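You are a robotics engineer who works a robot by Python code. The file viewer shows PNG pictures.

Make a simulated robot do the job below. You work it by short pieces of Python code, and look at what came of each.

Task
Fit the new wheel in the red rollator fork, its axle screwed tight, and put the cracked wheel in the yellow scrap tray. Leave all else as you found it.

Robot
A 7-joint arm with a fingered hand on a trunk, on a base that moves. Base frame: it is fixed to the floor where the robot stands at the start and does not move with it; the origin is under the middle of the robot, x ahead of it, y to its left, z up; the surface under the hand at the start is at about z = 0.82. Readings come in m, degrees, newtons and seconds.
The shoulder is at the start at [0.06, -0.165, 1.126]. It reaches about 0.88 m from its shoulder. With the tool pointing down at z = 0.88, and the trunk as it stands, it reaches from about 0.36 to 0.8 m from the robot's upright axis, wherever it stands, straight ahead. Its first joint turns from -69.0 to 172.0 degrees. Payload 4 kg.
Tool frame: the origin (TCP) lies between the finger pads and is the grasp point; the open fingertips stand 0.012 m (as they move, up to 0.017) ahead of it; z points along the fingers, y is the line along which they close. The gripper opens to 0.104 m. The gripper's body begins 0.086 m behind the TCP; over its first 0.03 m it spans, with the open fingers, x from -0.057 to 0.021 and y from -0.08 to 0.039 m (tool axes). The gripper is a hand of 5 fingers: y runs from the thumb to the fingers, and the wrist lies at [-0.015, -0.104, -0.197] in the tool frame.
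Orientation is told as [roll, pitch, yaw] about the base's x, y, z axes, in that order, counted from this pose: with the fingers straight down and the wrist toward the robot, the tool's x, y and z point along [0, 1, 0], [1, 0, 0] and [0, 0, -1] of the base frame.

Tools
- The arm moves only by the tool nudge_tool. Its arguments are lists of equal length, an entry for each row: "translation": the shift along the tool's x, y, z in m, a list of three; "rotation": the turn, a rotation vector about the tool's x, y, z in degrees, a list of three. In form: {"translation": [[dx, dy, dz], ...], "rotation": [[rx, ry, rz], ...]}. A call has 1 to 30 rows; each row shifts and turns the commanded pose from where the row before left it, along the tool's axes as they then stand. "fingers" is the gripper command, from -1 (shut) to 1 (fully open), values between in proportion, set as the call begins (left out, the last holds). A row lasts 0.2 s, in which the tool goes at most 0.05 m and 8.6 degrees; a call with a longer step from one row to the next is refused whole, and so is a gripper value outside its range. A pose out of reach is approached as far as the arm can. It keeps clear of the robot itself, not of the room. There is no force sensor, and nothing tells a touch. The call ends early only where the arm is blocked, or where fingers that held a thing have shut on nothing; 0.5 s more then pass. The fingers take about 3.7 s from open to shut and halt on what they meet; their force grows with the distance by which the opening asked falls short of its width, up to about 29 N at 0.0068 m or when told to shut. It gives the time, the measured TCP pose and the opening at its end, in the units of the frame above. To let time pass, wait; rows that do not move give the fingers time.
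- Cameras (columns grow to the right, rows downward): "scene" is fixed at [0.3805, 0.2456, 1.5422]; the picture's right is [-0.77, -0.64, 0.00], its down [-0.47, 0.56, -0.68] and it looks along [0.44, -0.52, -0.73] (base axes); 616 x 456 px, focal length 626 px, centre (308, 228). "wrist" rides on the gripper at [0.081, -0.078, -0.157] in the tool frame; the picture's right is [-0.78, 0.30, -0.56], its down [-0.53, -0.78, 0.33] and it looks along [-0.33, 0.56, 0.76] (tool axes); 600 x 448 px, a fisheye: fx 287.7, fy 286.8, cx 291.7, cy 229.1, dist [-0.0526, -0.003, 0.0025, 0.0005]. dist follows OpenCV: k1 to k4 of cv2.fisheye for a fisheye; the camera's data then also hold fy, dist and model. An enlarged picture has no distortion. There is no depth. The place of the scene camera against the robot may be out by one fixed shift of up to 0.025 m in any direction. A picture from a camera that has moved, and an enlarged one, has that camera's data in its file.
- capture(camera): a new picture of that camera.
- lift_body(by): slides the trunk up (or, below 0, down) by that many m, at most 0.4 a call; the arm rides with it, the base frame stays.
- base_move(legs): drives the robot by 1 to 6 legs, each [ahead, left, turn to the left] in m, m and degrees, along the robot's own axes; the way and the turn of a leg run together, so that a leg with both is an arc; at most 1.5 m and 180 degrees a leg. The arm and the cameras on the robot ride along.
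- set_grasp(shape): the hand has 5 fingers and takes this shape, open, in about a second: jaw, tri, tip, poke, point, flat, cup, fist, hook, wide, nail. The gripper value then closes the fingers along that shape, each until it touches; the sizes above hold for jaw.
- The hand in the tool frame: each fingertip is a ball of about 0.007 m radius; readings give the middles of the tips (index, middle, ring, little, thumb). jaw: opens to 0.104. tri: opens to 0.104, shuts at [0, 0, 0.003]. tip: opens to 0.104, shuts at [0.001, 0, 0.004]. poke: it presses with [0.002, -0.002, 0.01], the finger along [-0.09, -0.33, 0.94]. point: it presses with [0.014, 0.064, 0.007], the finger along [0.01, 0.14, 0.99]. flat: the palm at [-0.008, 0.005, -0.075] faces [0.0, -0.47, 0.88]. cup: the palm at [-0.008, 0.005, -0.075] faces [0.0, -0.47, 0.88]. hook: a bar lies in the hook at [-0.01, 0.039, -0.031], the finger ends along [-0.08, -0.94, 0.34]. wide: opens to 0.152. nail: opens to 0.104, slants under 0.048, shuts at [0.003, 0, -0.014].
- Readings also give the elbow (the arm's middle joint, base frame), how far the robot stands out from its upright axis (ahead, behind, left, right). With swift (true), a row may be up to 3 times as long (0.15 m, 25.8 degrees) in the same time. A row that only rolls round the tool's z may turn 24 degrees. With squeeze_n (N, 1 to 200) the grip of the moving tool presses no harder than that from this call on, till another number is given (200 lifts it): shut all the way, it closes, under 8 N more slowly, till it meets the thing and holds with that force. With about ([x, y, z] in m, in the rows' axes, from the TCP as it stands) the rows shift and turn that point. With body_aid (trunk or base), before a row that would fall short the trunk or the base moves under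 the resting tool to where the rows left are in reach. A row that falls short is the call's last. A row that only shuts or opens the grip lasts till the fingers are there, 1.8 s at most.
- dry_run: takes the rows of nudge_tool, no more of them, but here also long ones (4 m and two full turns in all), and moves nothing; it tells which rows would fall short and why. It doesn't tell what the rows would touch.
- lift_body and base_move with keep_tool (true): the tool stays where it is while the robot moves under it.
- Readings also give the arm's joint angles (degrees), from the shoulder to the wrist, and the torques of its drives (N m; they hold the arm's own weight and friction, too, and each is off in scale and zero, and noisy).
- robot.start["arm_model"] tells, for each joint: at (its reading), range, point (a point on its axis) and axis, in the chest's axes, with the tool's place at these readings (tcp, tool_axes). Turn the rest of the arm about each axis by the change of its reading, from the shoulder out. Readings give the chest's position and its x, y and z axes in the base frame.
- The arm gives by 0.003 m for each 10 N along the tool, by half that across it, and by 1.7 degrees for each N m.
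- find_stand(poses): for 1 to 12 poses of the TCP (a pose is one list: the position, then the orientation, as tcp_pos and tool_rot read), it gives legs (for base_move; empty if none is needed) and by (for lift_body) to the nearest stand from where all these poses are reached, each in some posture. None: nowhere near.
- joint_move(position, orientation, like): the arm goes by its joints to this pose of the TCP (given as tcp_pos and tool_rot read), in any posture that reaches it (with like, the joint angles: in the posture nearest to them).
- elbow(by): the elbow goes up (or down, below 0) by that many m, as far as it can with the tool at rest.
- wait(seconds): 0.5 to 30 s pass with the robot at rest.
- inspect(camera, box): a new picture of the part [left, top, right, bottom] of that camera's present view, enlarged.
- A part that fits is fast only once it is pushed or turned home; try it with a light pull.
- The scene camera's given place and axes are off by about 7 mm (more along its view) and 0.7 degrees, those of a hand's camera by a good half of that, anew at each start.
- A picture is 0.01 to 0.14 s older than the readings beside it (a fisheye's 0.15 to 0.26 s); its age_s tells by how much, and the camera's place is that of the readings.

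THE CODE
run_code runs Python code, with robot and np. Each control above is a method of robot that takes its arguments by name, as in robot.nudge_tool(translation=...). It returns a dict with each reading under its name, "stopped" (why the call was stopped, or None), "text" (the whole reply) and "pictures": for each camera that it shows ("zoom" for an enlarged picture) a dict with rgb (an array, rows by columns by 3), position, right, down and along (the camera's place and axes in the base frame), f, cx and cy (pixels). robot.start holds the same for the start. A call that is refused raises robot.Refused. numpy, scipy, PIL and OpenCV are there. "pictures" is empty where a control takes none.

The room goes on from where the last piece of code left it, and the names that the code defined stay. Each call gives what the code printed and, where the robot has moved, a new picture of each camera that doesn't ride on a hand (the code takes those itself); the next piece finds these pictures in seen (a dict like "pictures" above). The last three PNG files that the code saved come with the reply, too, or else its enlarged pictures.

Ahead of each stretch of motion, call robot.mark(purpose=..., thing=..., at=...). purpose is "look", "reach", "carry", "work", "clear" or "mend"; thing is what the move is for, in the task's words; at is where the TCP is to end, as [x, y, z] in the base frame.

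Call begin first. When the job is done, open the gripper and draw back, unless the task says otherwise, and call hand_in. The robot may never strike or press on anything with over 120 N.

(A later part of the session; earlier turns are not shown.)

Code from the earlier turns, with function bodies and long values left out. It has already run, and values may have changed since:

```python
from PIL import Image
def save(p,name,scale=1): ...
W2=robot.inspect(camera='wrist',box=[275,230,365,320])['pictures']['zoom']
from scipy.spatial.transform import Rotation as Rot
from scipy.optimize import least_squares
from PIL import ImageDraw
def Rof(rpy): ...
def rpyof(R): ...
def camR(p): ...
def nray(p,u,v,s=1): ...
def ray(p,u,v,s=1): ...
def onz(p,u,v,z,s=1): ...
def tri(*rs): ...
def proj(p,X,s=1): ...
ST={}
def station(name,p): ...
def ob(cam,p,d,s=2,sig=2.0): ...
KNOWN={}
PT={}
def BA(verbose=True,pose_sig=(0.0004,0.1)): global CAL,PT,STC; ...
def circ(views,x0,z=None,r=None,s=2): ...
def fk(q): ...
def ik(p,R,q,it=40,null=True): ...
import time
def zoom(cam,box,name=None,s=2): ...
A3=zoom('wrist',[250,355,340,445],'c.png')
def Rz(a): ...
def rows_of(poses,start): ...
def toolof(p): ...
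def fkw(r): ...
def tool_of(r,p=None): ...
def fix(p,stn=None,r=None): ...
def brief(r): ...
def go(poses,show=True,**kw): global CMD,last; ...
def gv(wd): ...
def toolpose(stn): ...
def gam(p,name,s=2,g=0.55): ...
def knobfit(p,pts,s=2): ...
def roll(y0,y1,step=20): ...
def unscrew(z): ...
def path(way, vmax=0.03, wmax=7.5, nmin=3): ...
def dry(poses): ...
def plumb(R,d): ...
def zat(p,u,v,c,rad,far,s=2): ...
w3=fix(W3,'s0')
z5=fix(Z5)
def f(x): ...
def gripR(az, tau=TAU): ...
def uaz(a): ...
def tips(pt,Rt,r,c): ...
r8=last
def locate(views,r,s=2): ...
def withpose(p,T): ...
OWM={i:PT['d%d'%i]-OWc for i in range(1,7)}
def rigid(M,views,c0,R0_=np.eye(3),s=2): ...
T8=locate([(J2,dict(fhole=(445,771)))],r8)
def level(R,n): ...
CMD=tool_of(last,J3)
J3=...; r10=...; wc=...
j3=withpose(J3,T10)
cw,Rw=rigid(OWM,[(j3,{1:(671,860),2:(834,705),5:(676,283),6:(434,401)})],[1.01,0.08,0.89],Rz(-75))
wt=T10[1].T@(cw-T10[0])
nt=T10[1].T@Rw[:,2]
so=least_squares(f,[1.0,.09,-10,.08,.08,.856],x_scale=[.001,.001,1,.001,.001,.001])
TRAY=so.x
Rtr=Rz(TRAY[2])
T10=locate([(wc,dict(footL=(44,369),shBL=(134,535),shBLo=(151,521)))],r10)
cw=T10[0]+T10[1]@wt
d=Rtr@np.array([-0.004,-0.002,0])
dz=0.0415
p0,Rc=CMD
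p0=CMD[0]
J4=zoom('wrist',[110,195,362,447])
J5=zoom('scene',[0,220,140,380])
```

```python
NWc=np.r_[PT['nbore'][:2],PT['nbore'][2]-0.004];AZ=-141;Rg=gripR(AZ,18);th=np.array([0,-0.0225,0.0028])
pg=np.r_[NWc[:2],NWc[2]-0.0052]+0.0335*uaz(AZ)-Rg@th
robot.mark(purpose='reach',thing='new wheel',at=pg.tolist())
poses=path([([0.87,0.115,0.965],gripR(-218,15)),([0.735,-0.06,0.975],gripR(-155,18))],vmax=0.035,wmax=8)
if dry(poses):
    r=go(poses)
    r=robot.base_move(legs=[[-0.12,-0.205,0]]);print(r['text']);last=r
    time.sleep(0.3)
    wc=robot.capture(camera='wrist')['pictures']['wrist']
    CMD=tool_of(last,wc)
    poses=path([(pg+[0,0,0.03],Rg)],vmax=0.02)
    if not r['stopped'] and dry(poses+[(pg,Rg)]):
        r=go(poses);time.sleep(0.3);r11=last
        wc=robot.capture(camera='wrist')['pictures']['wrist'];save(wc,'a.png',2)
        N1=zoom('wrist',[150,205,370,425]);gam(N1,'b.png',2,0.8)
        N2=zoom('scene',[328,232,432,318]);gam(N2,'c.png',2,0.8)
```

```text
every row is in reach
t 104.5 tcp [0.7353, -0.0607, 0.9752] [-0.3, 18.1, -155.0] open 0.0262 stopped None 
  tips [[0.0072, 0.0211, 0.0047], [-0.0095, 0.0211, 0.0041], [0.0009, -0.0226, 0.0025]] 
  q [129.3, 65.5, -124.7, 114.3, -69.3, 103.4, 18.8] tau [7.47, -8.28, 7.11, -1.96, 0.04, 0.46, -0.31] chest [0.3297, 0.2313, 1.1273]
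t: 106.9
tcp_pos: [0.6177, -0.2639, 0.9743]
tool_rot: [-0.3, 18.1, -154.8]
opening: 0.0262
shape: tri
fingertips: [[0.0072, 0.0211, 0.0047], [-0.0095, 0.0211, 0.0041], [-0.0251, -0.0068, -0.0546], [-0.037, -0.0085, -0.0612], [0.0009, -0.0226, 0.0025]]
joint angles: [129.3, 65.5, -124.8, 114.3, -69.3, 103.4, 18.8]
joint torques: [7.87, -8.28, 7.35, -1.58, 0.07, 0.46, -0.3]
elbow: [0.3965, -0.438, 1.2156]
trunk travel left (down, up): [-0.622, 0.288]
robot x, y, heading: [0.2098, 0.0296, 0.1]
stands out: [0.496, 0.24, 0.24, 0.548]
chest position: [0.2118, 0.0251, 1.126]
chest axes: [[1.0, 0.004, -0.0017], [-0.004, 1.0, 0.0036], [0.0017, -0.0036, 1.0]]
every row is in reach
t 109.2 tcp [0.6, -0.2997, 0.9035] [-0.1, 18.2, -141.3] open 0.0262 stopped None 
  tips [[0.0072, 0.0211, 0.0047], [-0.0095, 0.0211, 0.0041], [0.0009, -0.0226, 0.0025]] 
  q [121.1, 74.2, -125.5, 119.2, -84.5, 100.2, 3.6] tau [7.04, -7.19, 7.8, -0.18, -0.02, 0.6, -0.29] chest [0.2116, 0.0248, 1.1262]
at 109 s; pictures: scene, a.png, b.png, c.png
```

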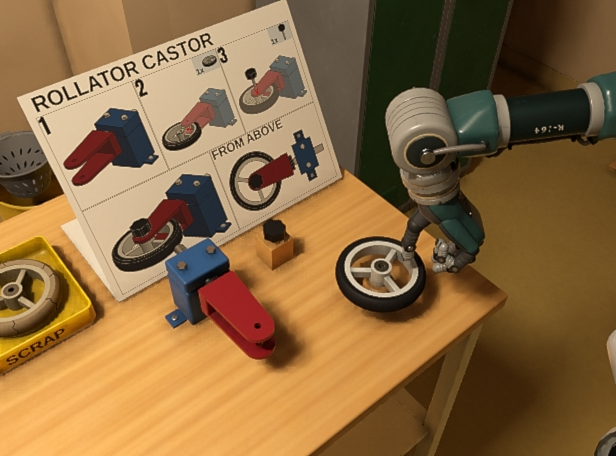

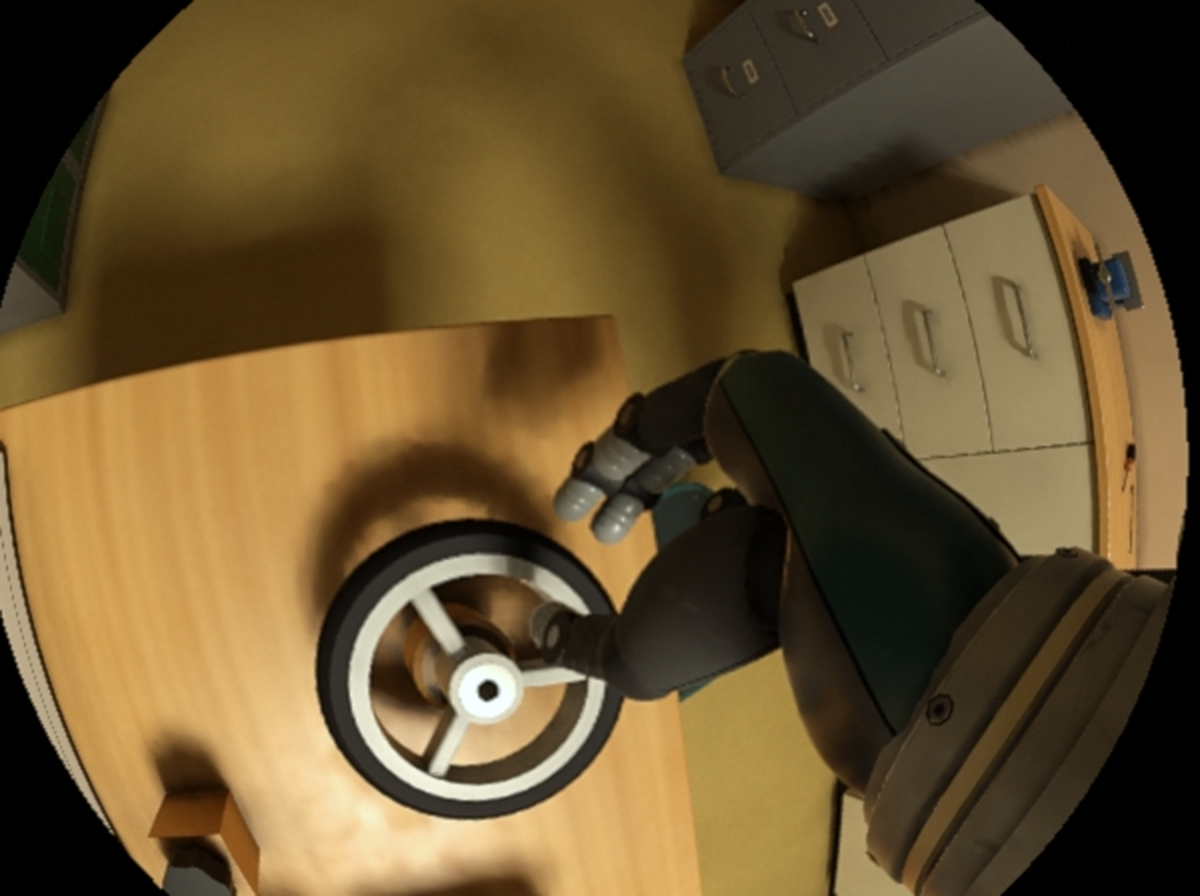

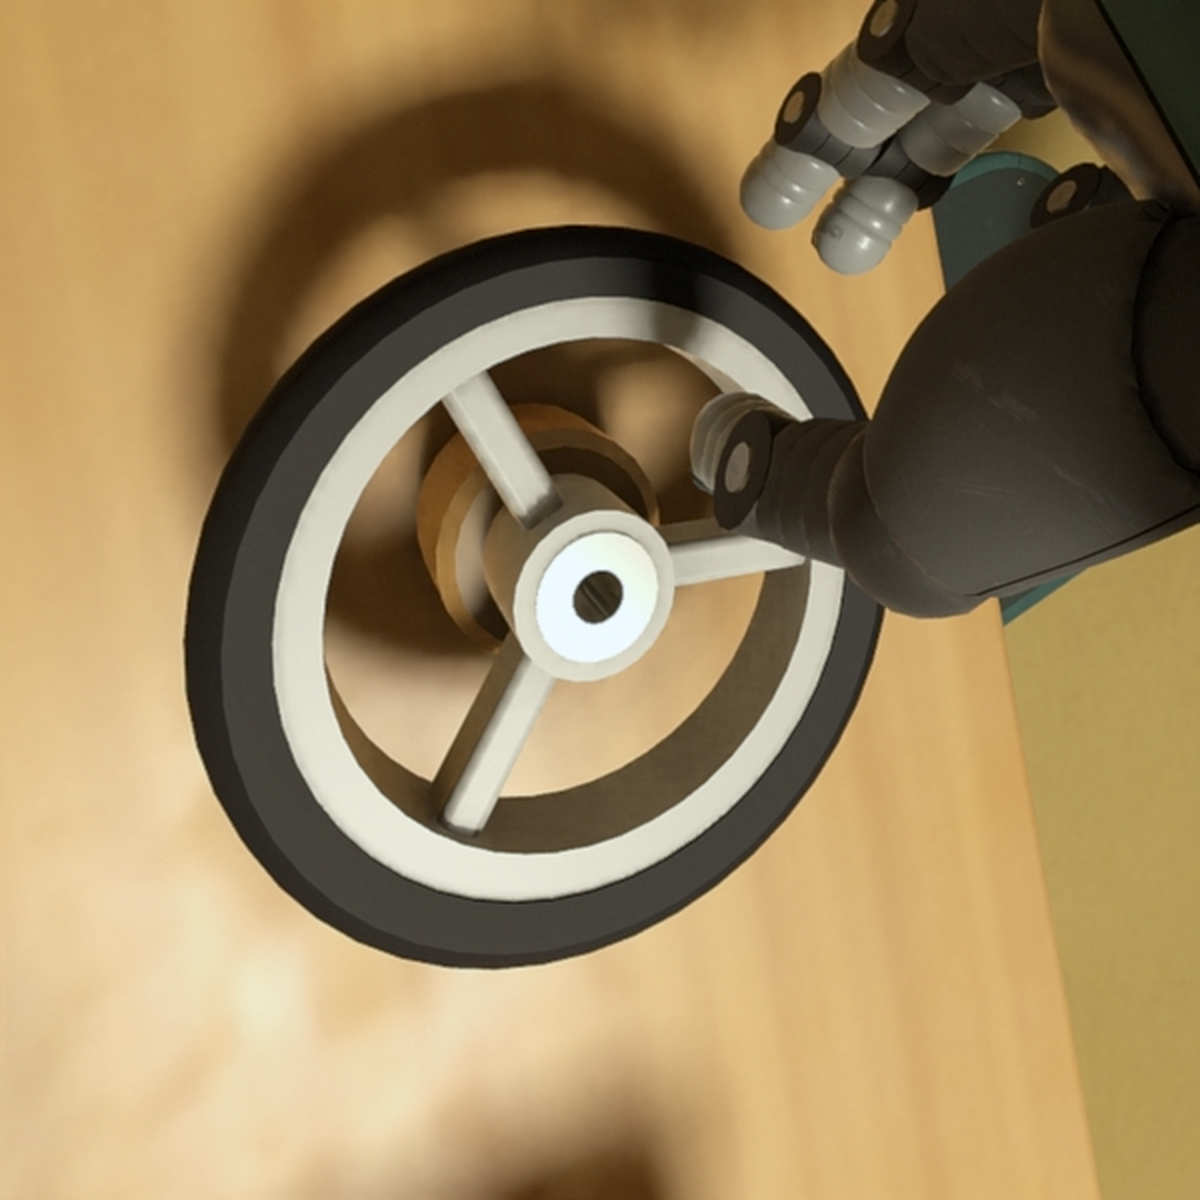

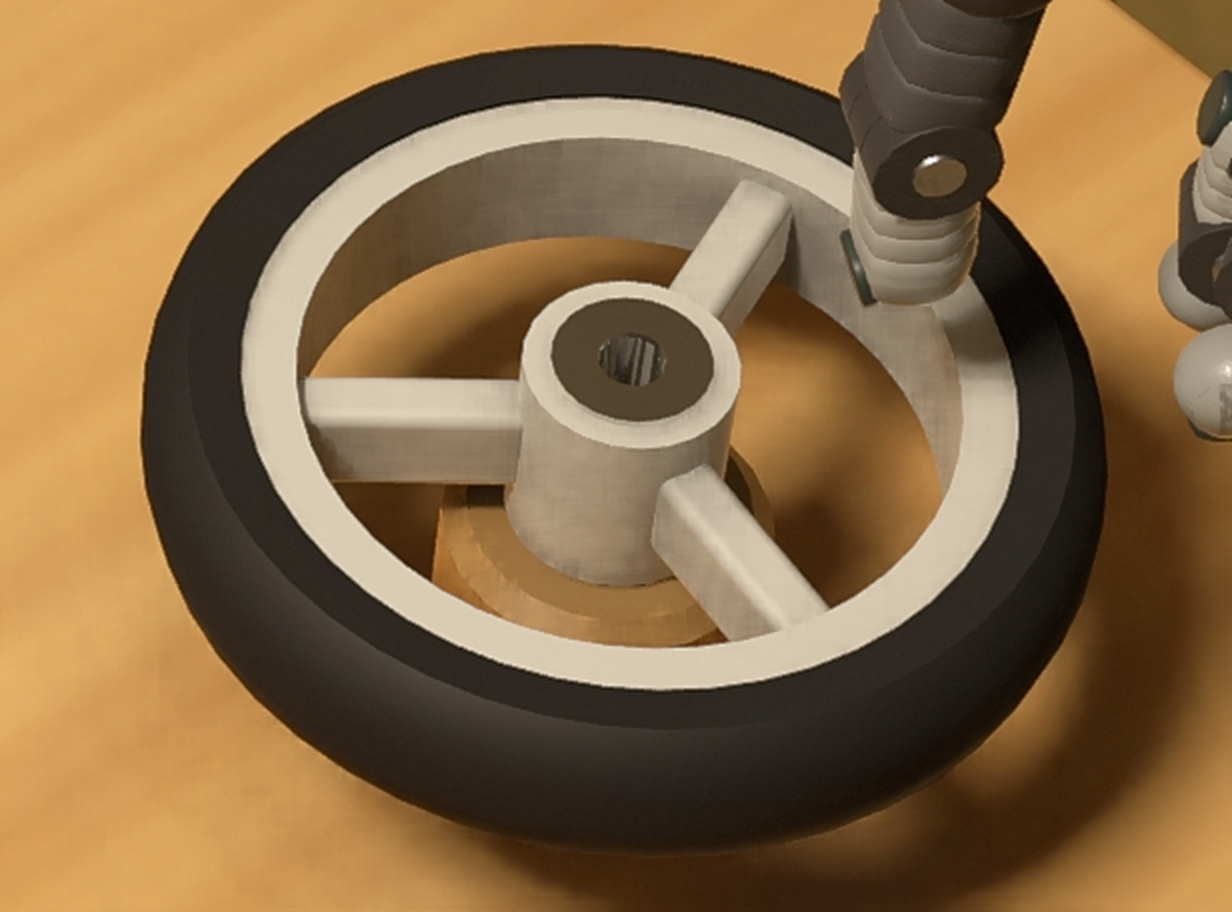

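```python
from scipy.ndimage import map_coordinates,gaussian_filter
def frame(n):
    n=n/np.linalg.norm(n);a=np.cross([0,1,0],n);a/=np.linalg.norm(a);return np.c_[a,np.cross(n,a),n]
def cpts(c,n,rad,h,ang): return c+(frame(n)@np.array([rad*np.cos(ang),rad*np.sin(ang),h+0*ang])).T
def edges(p,c,n,rad,h,sign,win=0.002,N=120,thr=12):
    g=gaussian_filter(np.asarray(p['rgb'],float)[:,:,1:].mean(2),0.8);ang=np.arange(N)*2*np.pi/N;out=[]
    A=proj(p,cpts(c,n,rad-win,h,ang));B=proj(p,cpts(c,n,rad+win,h,ang))
    for a,b in zip(A,B):
        if min(*a,*b)<2 or max(a[0],b[0])>g.shape[1]-2 or max(a[1],b[1])>g.shape[0]-2: continue
        L=np.linalg.norm(b-a);m=max(9,int(L*4));t=np.linspace(0,1,m);q=a+np.outer(t,b-a)
        v=map_coordinates(g,[q[:,1]-.5,q[:,0]-.5],order=3,prefilter=False);d=sign*np.gradient(v)*(m-1)/L;k=d.argmax()
        if 0<k<m-1 and d[k]>thr: out.append(q[k])
    return np.array(out).reshape(-1,2)
def cres(p,uv,c,n,rad,h):
    n=n/np.linalg.norm(n);D=np.c_[(uv[:,0]-p['cx'])/p['f'],(uv[:,1]-p['cy'])/p['f'],np.ones(len(uv))]@camR(p).T;o=np.array(p['position']);cc=c+h*n
    X=o+D*(((cc-o)@n)/(D@n))[:,None];return np.linalg.norm(X-cc,axis=1)-rad
def overlay(p,curves,pts,name,s=2,g=0.75):
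    im=Image.fromarray((255*(np.asarray(p['rgb'])/255.)**g).astype(np.uint8));im=im.resize((im.width*s,im.height*s),Image.LANCZOS);d=ImageDraw.Draw(im)
    for C in curves:
        for u,v in proj(p,C,s): d.ellipse([u-1.5,v-1.5,u+.5,v+.5],fill=(0,255,0))
    for u,v in pts: d.ellipse([u*s-2,v*s-2,u*s+1,v*s+1],fill=(255,0,255))
    im.save(name)
ANG=np.linspace(0,2*np.pi,73)
ST['s11']=tool_of(r11,N1)
ob('s11',N1,dict(nbore=(597.5,596.5)),sig=1.5);ob('s11',wc,dict(bk4=(149,836),bk3=(219,832)),sig=2)
for i,n in enumerate(['f_i','f_m','f_r','f_l','f_t']): KNOWN[n+'11']=('s11',np.array(r11['fingertips'][i]),0.0003)
ob('s11',N1,dict(f_i11=(776,193),f_m11=(849,238)),sig=3);ob('scene',N2,dict(f_t11=(912,247),f_m11=(1229,381)),sig=5)
BA(['bkhole','fhole','nbore','d1'],pose_sig=(0.0008,0.12));F=PT['fhole']
T11=toolpose('s11');n1=withpose(N1,T11);n2=fix(N2);c0=PT['nbore']-[0,0,0.004];nz=np.array([0,0,1.])
V=[n1,n2,fix(A3,'s1'),fix(W2,'s0')]
for rad,h,sg in [(0.0495,0,[-1]*4),(0.0425,0,[1]*4),(0.0103,0.004,[-1,1,1,1])]:
    Ed=[edges(p,c0,nz,rad,h,s_,thr=8) for p,s_ in zip(V,sg)]
    so=least_squares(lambda x:np.concatenate([cres(p,e,x[:3],nz,x[3],0) for p,e in zip(V,Ed)]),np.r_[c0+[0,0,h],rad],x_scale=1e-3,loss='cauchy',f_scale=0.0002);print([len(e) for e in Ed],so.x,np.median(np.abs(so.fun)))
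tips(*T11,r11,PT['nbore'])
print('old grip');tips(*T8,r8,np.array([0.6834,-0.0657]))
```

```text
scene [-0.013 -0.019 -0.005] [-0.9913  0.1316  0.5003] hand [-0.0011  0.0011 -0.    ] [ 0.257   0.396  -0.0003] sd [0.0005 0.0005 0.0005] rms 0.6898271705180121
bad [('s6', 'redR', np.float64(2.9))]
s0 [-0.     -0.0008  0.0002] [-0.0435 -0.0194 -0.0204]
s1 [0.0002 0.0001 0.0004] [0.0355 0.0419 0.0096]
s2 [ 0.0016 -0.0004 -0.0009] [0.026  0.0229 0.0029]
s4 [-0.001   0.0004 -0.0001] [ 0.0249 -0.013  -0.1495]
s5 [ 0.0005  0.0005 -0.0018] [-0.012   0.0289 -0.0053]
s6 [-0.0006 -0.0001  0.0003] [ 0.0032 -0.0643  0.1241]
s7 [-0.0002  0.      0.0005] [-0.0091  0.0011 -0.0213]
s11 [-0.      0.0002  0.0008] [ 0.0119 -0.057   0.0298]
bkhole [ 0.8026 -0.2215  0.8658] [0.0007 0.0006 0.0009]
fhole [ 0.6874 -0.069   0.9144] [0.0004 0.0004 0.0007]
nbore [ 0.6427 -0.2643  0.886 ] [0.0005 0.0005 0.0008]
d1 [ 0.7195 -0.0292  0.9035] [0.0005 0.0005 0.0008]
[108, 115, 120, 69] [ 0.6427 -0.2643  0.8813  0.0497] 9.113827890299547e-05
[105, 106, 118, 66] [ 0.6427 -0.2642  0.881   0.0428] 6.591352617987822e-05
[120, 120, 120, 76] [ 0.6427 -0.2642  0.886   0.0104] 6.62264641899269e-05
0 [ 0.59   -0.3167  0.8932] r wheel 0.0743 r fork 0.2661 az -135.2
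1 [ 0.5794 -0.3038  0.8938] r wheel 0.0746 r fork 0.2584 az -148.0
4 [ 0.6179 -0.2862  0.909 ] r wheel 0.0331 r fork 0.2281 az -138.5
old grip
0 [ 0.6265 -0.0987  0.8855] r wheel 0.0658 r fork 0.0678 az -149.9
1 [ 0.6206 -0.0809  0.8851] r wheel 0.0646 r fork 0.0678 az -166.4
4 [ 0.6491 -0.0816  0.8958] r wheel 0.0378 r fork 0.0404 az -155.1
at 109 s; pictures: none, as the robot has not moved
```

```python
NWc=np.array([0.6427,-0.2642,0.8812]);Rg=gripR(-141,15.5)
pg=NWc+0.0522*uaz(-141)+[0,0,-0.0068]
print([ (np.linalg.norm((pg+Rg@np.array(q)-NWc)[:2]).round(4),(pg+Rg@np.array(q)-NWc)[2].round(4)) for q in ([0,-0.0226,0.0025],[0.009,0.0211,0.0044],[0,-0.016,0.003],[0.009,0.013,0.0044])])
dR=T11[1]@CMD[1].T;OFF=T11[0]-CMD[0];print(OFF,Rot.from_matrix(dR).as_rotvec(degrees=True))
pc=pg-OFF;Rc=dR.T@Rg
robot.mark(purpose='reach',thing='new wheel',at=pg.tolist())
r=go([(pc+[0,0,dz],Rc) for dz in (0.024,0.016,0.008,0.0025,0)])
r=go([CMD],fingers=-1,squeeze_n=18)
if 0.008<r['opening']<0.024:
    robot.mark(purpose='carry',thing='new wheel',at=[0.641,-0.094,0.896])
    r=go([(pc+[0,0,dz],Rc) for dz in (0.002,0.006,0.012,0.018,0.022,0.023)]);time.sleep(0.3);r12=last
N1=zoom('wrist',[145,235,357,447]);gam(N1,'b.png',2,0.8)
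N2=zoom('scene',[325,215,460,315]);gam(N2,'c.png',2,0.8)
```

```text
[(np.float64(0.0298), np.float64(-0.0032)), (np.float64(0.0719), np.float64(-0.0167)), (np.float64(0.036), np.float64(-0.0054)), (np.float64(0.0642), np.float64(-0.0145))]
[ 0.0007 -0.0006  0.001 ] [ 0.2041 -0.1609 -0.2615]
t 110.5 tcp [0.6014, -0.296, 0.8745] [-0.2, 15.3, -140.9] open 0.0262 stopped None 
  tips [[0.0072, 0.0211, 0.0047], [-0.0095, 0.0211, 0.0041], [0.0009, -0.0226, 0.0025]] 
  q [116.2, 70.7, -126.9, 117.3, -86.2, 97.2, 4.7] tau [7.24, -6.35, 7.07, -0.35, -0.08, 0.54, -0.32] chest [0.2117, 0.0248, 1.1262]
t 111.8 tcp [0.6013, -0.2963, 0.8742] [-0.1, 15.2, -141.1] open 0.013 stopped None 
  tips [[0.0084, 0.0148, 0.0041], [-0.0088, 0.0139, 0.0035], [-0.0003, -0.0152, 0.0027]] 
  q [116.2, 70.6, -126.9, 117.2, -86.1, 97.3, 4.8] tau [7.74, -6.85, 8.02, -0.06, 0.03, 0.41, -0.31] chest [0.2118, 0.0246, 1.1262]
t 113.3 tcp [0.6021, -0.2957, 0.8976] [-0.1, 15.2, -141.0] open 0.0127 stopped None 
  tips [[0.0085, 0.0139, 0.0041], [-0.0088, 0.0139, 0.0035], [-0.0009, -0.0163, 0.0033]] 
  q [118.4, 71.1, -125.0, 117.5, -84.1, 100.7, 4.5] tau [8.17, -6.87, 8.09, -0.25, -0.07, 0.64, -0.3] chest [0.2119, 0.0248, 1.1262]
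at 113 s; pictures: scene, b.png, c.png
```

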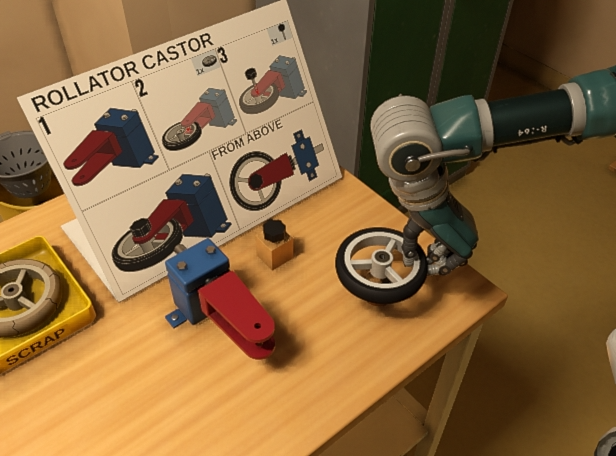

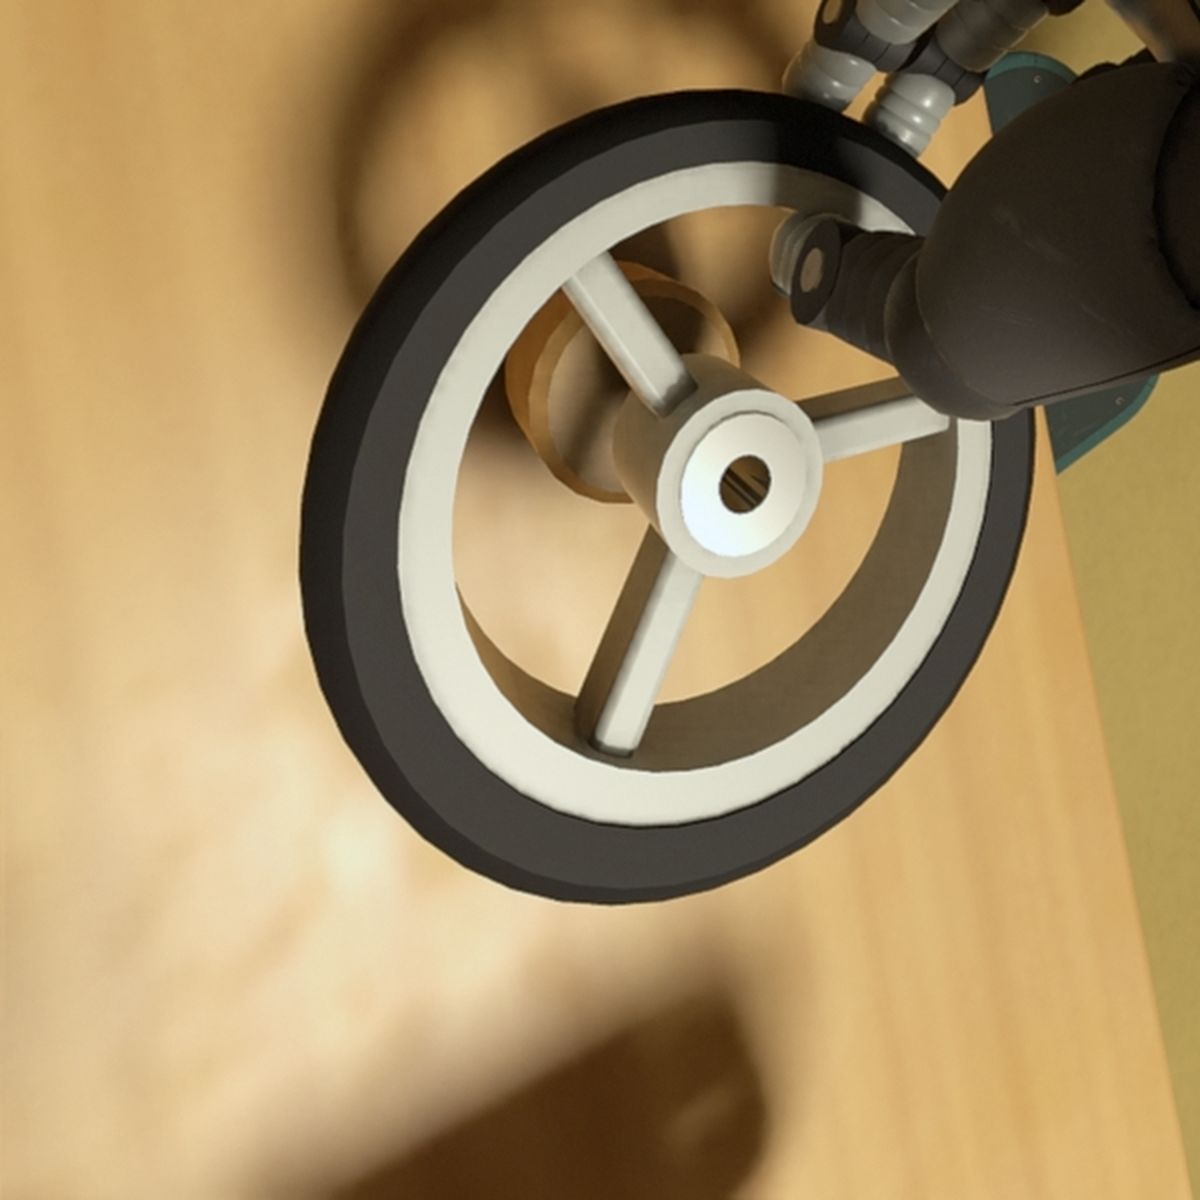

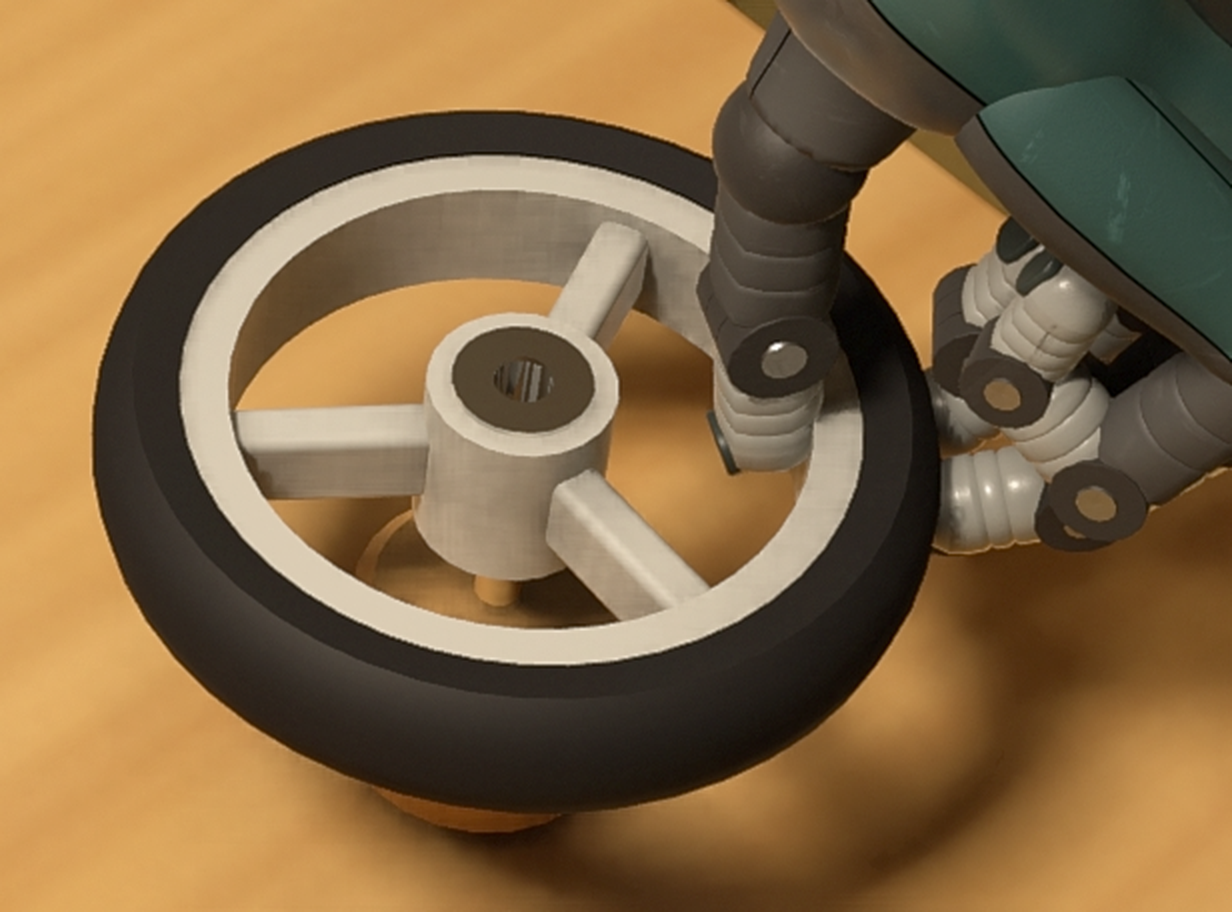

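```python
def wheelfit(V,c,n,bear=None,wins=(0.004,0.0015,0.001),inner=True):
    c=np.array(c,float);n=np.array(n,float)
    for win in wins:
        S=[]
        for i,p in enumerate(V):
            S.append((p,edges(p,c,n,0.0497,0,-1,win,thr=8),0.0497,0))
            if inner and win<0.002: S.append((p,edges(p,c,n,0.0428,-0.0003,1,win,thr=6),0.0428,-0.0003))
            if bear and bear[i]: S.append((p,edges(p,c,n,0.0104,0.0047,bear[i],min(win,0.0028),N=60,thr=6),0.0104,0.0047))
        Fm=frame(n);nn=lambda x:Fm@np.array([x[3]*20,x[4]*20,1])
        so=least_squares(lambda x:np.concatenate([cres(p,e,x[:3],nn(x),r_,h) for p,e,r_,h in S]),np.r_[c,0,0],x_scale=1e-3,loss='cauchy',f_scale=win/6)
        c=so.x[:3];n=nn(so.x);n/=np.linalg.norm(n)
    print('c',c,'n',n,'tilt',np.degrees(np.arccos(abs(n[2]))).round(2),[len(s[1]) for s in S],'med',np.median(np.abs(so.fun)).round(5));return c,n
T12=tool_of(r12,N1);n1=withpose(N1,T12);n2=fix(N2)
c0=tri(ray(n1,745,484,2),ray(n2,523,380,2))[0]-[0,0,0.0047]
ca,na=wheelfit([n1,n2],c0,nz,[-1,1]);cb,nb=wheelfit([n1],ca,na,[-1]);cc_,nc=wheelfit([n2],ca,na,[1])
wt=T12[1].T@(cb-T12[0]);nt=T12[1].T@nb;print(wt,nt)
overlay(n1,[cpts(cb,nb,0.0497,0,ANG),cpts(cb,nb,0.0104,0.0047,ANG),cpts(cb,nb,0.0139,-0.024,ANG),cpts(cb,nb,0.0428,-0.020,ANG)],[],'a.png')
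```

```text
c [ 0.6415 -0.2602  0.9048] n [ 0.0063 -0.0063  1.    ] tilt 0.51 [100, 95, 51, 104, 101, 60] med 0.00014
c [ 0.6418 -0.2601  0.905 ] n [0.009  0.0034 1.    ] tilt 0.55 [100, 95, 51] med 5e-05
c [ 0.6413 -0.2602  0.9049] n [ 0.0099 -0.0056  0.9999] tilt 0.65 [104, 101, 60] med 6e-05
[-0.0026 -0.0533  0.0068] [ 0.0017 -0.2714 -0.9625]
at 113 s; pictures: a.png
```

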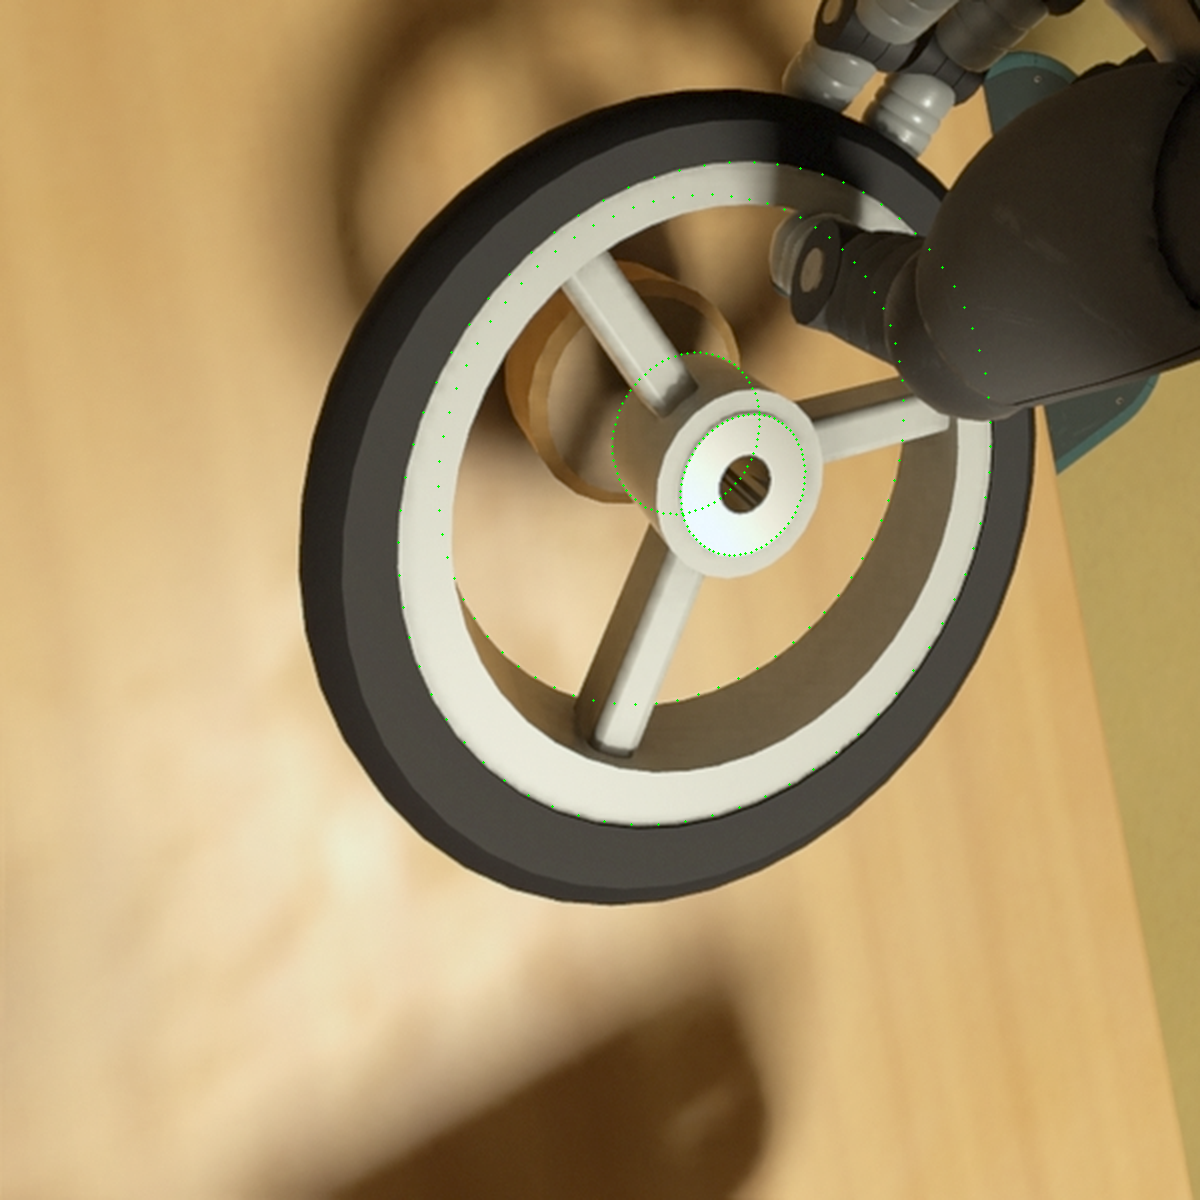

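```python
E1=zoom('scene',[205,290,308,366]);e1=fix(E1)
for rad,h,sg in [(0.0045,0,1)]:
    Ed=edges(e1,F,nz,rad,h,sg,0.001,thr=2);print(len(Ed))
overlay(e1,[cpts(F,nz,0.02,h,ANG) for h in (0,-0.005,-0.0363,-0.0413)]+[cpts(F,nz,0.0045,0,ANG[::3])],[],'a.png')
ZW=0.9033
Rl=level(gripR(-143,15.5),nt);cen=np.r_[(F+0.092*uaz(222))[:2],ZW];pl=cen-Rl@wt
dR=T12[1]@CMD[1].T;OFF=T12[0]-CMD[0]
poses=path([(CMD[0]+[-0.003,0.02,0.010],CMD[1]),(pl-OFF+[0,-0.03,0.005],dR.T@Rl),(pl-OFF,dR.T@Rl)],vmax=0.018)
if dry(poses+[(pl-OFF-0.092*uaz(222),Rl)]):
    robot.mark(purpose='carry',thing='new wheel',at=(pl-0.092*uaz(222)).tolist())
    r=go(poses);time.sleep(0.3);r13=last
    N1=zoom('wrist',[145,235,357,447]);gam(N1,'b.png',2,0.8)
    N2=zoom('scene',[230,265,400,390]);gam(N2,'c.png',2,0.8)
```

```text
120
every row is in reach
t 115.6 tcp [0.5776, -0.1653, 0.894] [0.2, 15.7, -142.5] open 0.0133 stopped None 
  tips [[0.0085, 0.0139, 0.0041], [-0.0088, 0.0139, 0.0035], [-0.0004, -0.0151, 0.0025]] 
  q [114.9, 53.4, -121.6, 126.4, -74.1, 91.2, 29.6] tau [9.19, -3.34, 7.32, -0.91, 0.11, 0.48, -0.33] chest [0.2123, 0.0256, 1.1259]
at 116 s; pictures: scene, a.png, b.png, c.png
```

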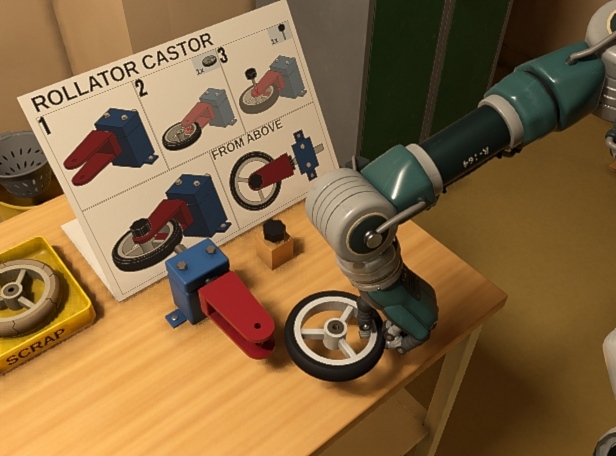

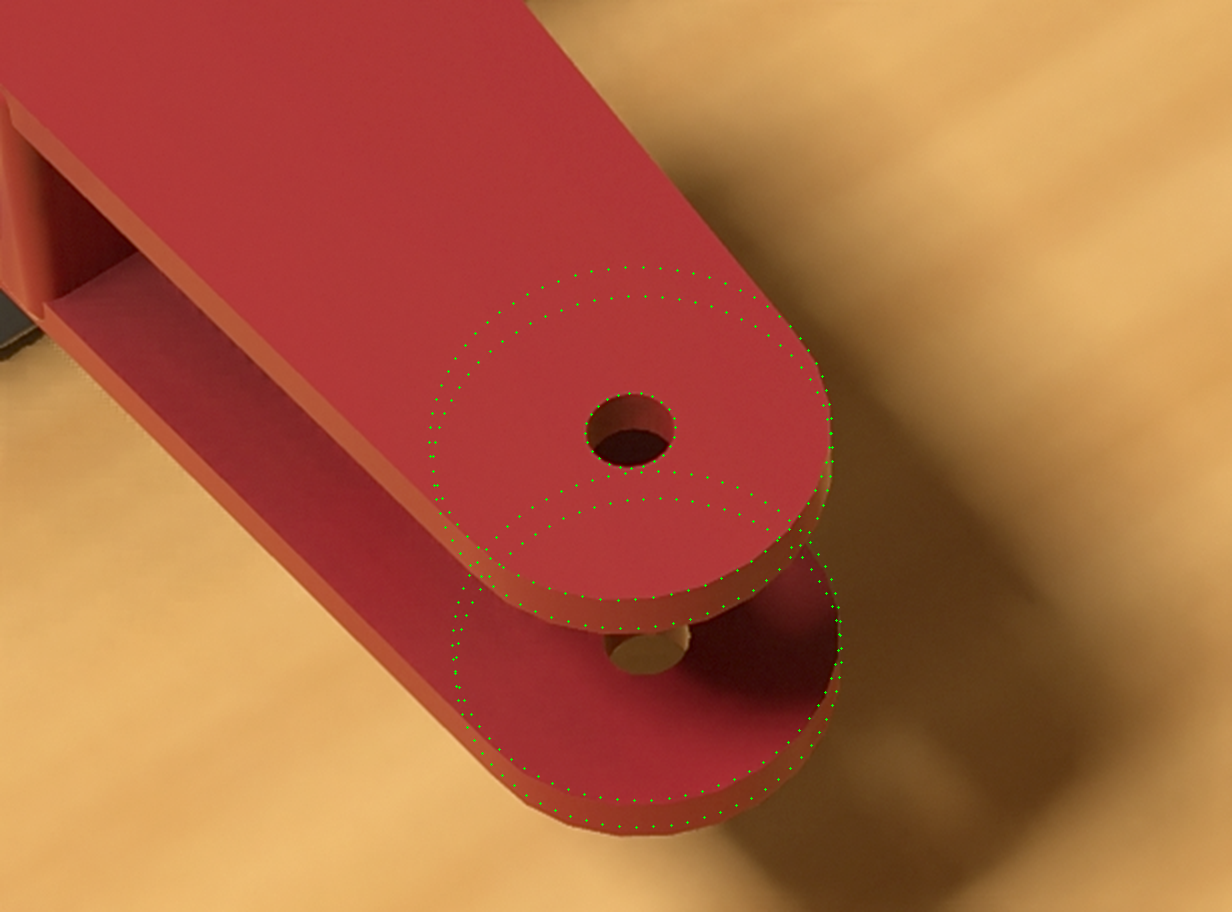

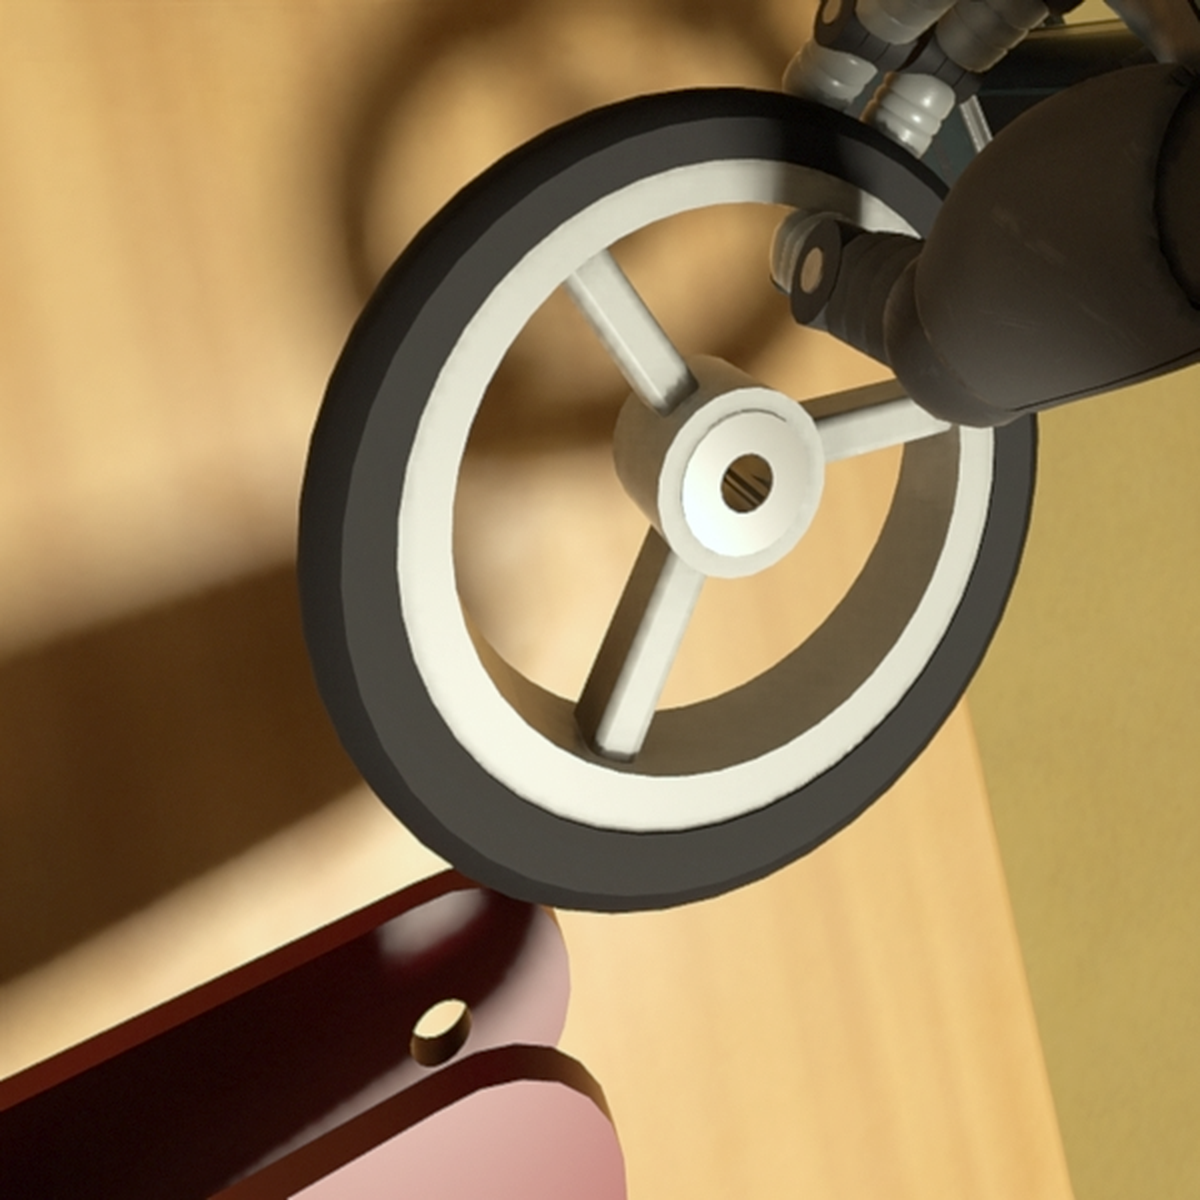

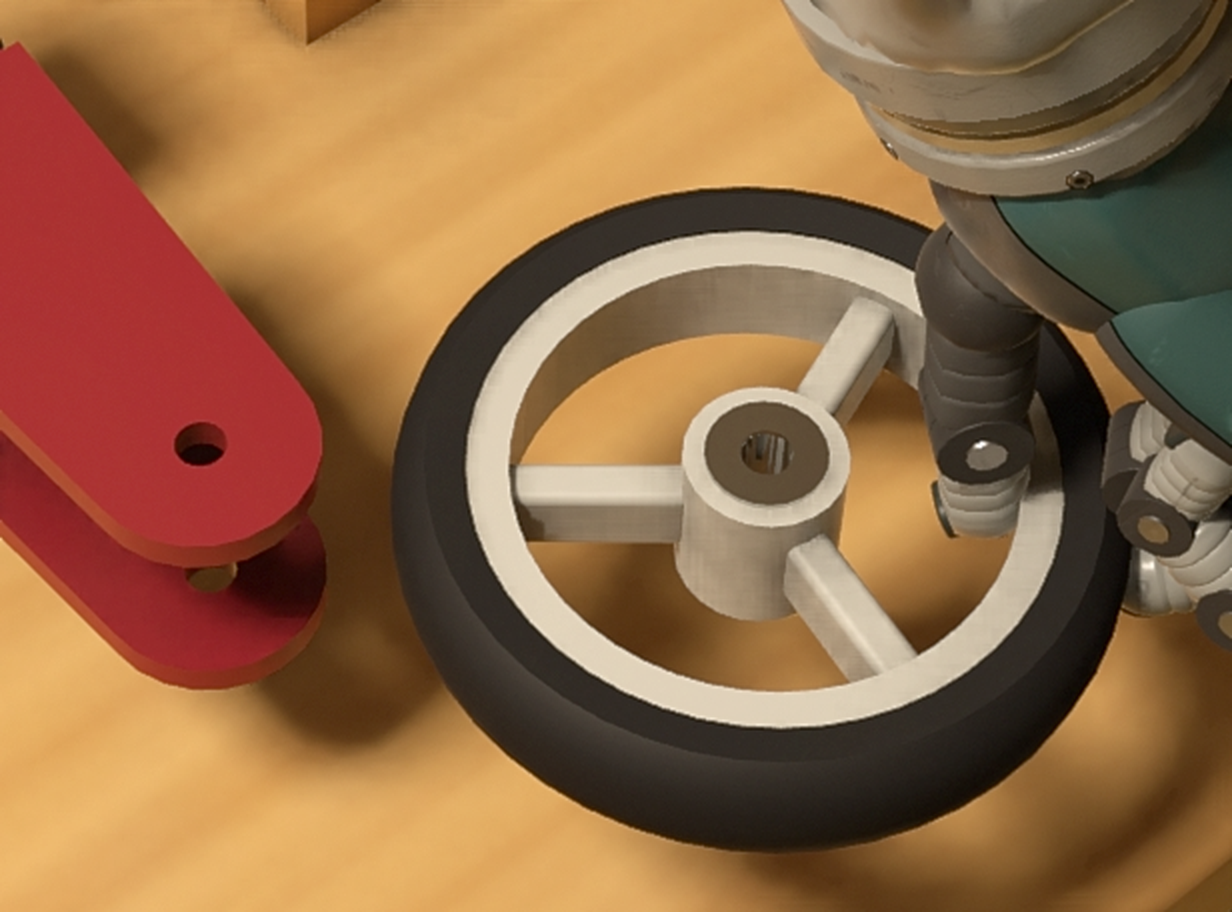

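```python
PT['lhole']=F-[0,0,0.0368]
T13=locate([(N1,dict(lhole=(440.5,1032.5)))],r13);n1=withpose(N1,T13);n2=fix(N2)
cb,nb=wheelfit([n1],T13[0]+T13[1]@wt,T13[1]@nt,[0]);cc_,nc=wheelfit([n2],cb,nb,[1]);ca,na=wheelfit([n1,n2],cb,nb,[0,1])
wt=T13[1].T@(cb-T13[0]);nt=T13[1].T@nb;print(wt,nt)
ZW=0.9030
def retarget(T,c,n,cnew):
    # commanded pose that brings the wheel (centre c, normal n; tool at T) level to cnew
    dR=plumb(np.eye(3),-n);p=cnew+dR@(T[0]-c);return CMD[0]+p-T[0],dR@CMD[1]
nm=(nb+nc)/np.linalg.norm(nb+nc)
if abs(ca[2]-ZW)<0.004 and nm[2]>0.998:
    robot.mark(purpose='carry',thing='new wheel',at=[0.6455,-0.1037,0.895])
    p1,R1=retarget(T13,ca,nm,np.r_[(F+0.039*uaz(222))[:2],ZW])
    r=go([(p1+d*uaz(222),R1) for d in (0.048,0.038,0.026,0.015,0.006,0.001,0)]);time.sleep(0.3);r14=last
    N1=zoom('wrist',[145,235,357,447]);gam(N1,'b.png',2,0.8)
    N2=zoom('scene',[210,275,365,390]);gam(N2,'c.png',2,0.8)
```

```text
locate [ 0.0006 -0.0001  0.    ] [ 0.0008 -0.0043 -0.0198] max res 0.6
c [ 0.6187 -0.1315  0.9031] n [-0.0138 -0.0131  0.9998] tilt 1.09 [102, 94] med 5e-05
c [ 0.6177 -0.1313  0.9053] n [-0.0122 -0.0203  0.9997] tilt 1.36 [102, 101, 60] med 8e-05
c [ 0.6184 -0.1322  0.9037] n [-0.0222 -0.0206  0.9995] tilt 1.74 [104, 95, 102, 100, 60] med 0.00012
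[-0.0023 -0.0533  0.0055] [ 0.0057 -0.2526 -0.9676]
t 117.2 tcp [0.6186, -0.1278, 0.8955] [0.6, 14.5, -142.5] open 0.013 stopped None 
  tips [[0.0088, 0.0132, 0.0057], [-0.0088, 0.0139, 0.0035], [-0.0004, -0.0151, 0.0025]] 
  q [111.7, 43.4, -118.7, 116.8, -70.9, 91.2, 29.5] tau [10.79, -2.52, 7.57, -0.91, 0.01, 0.47, -0.32] chest [0.2128, 0.0253, 1.126]
at 117 s; pictures: scene, b.png, c.png
```

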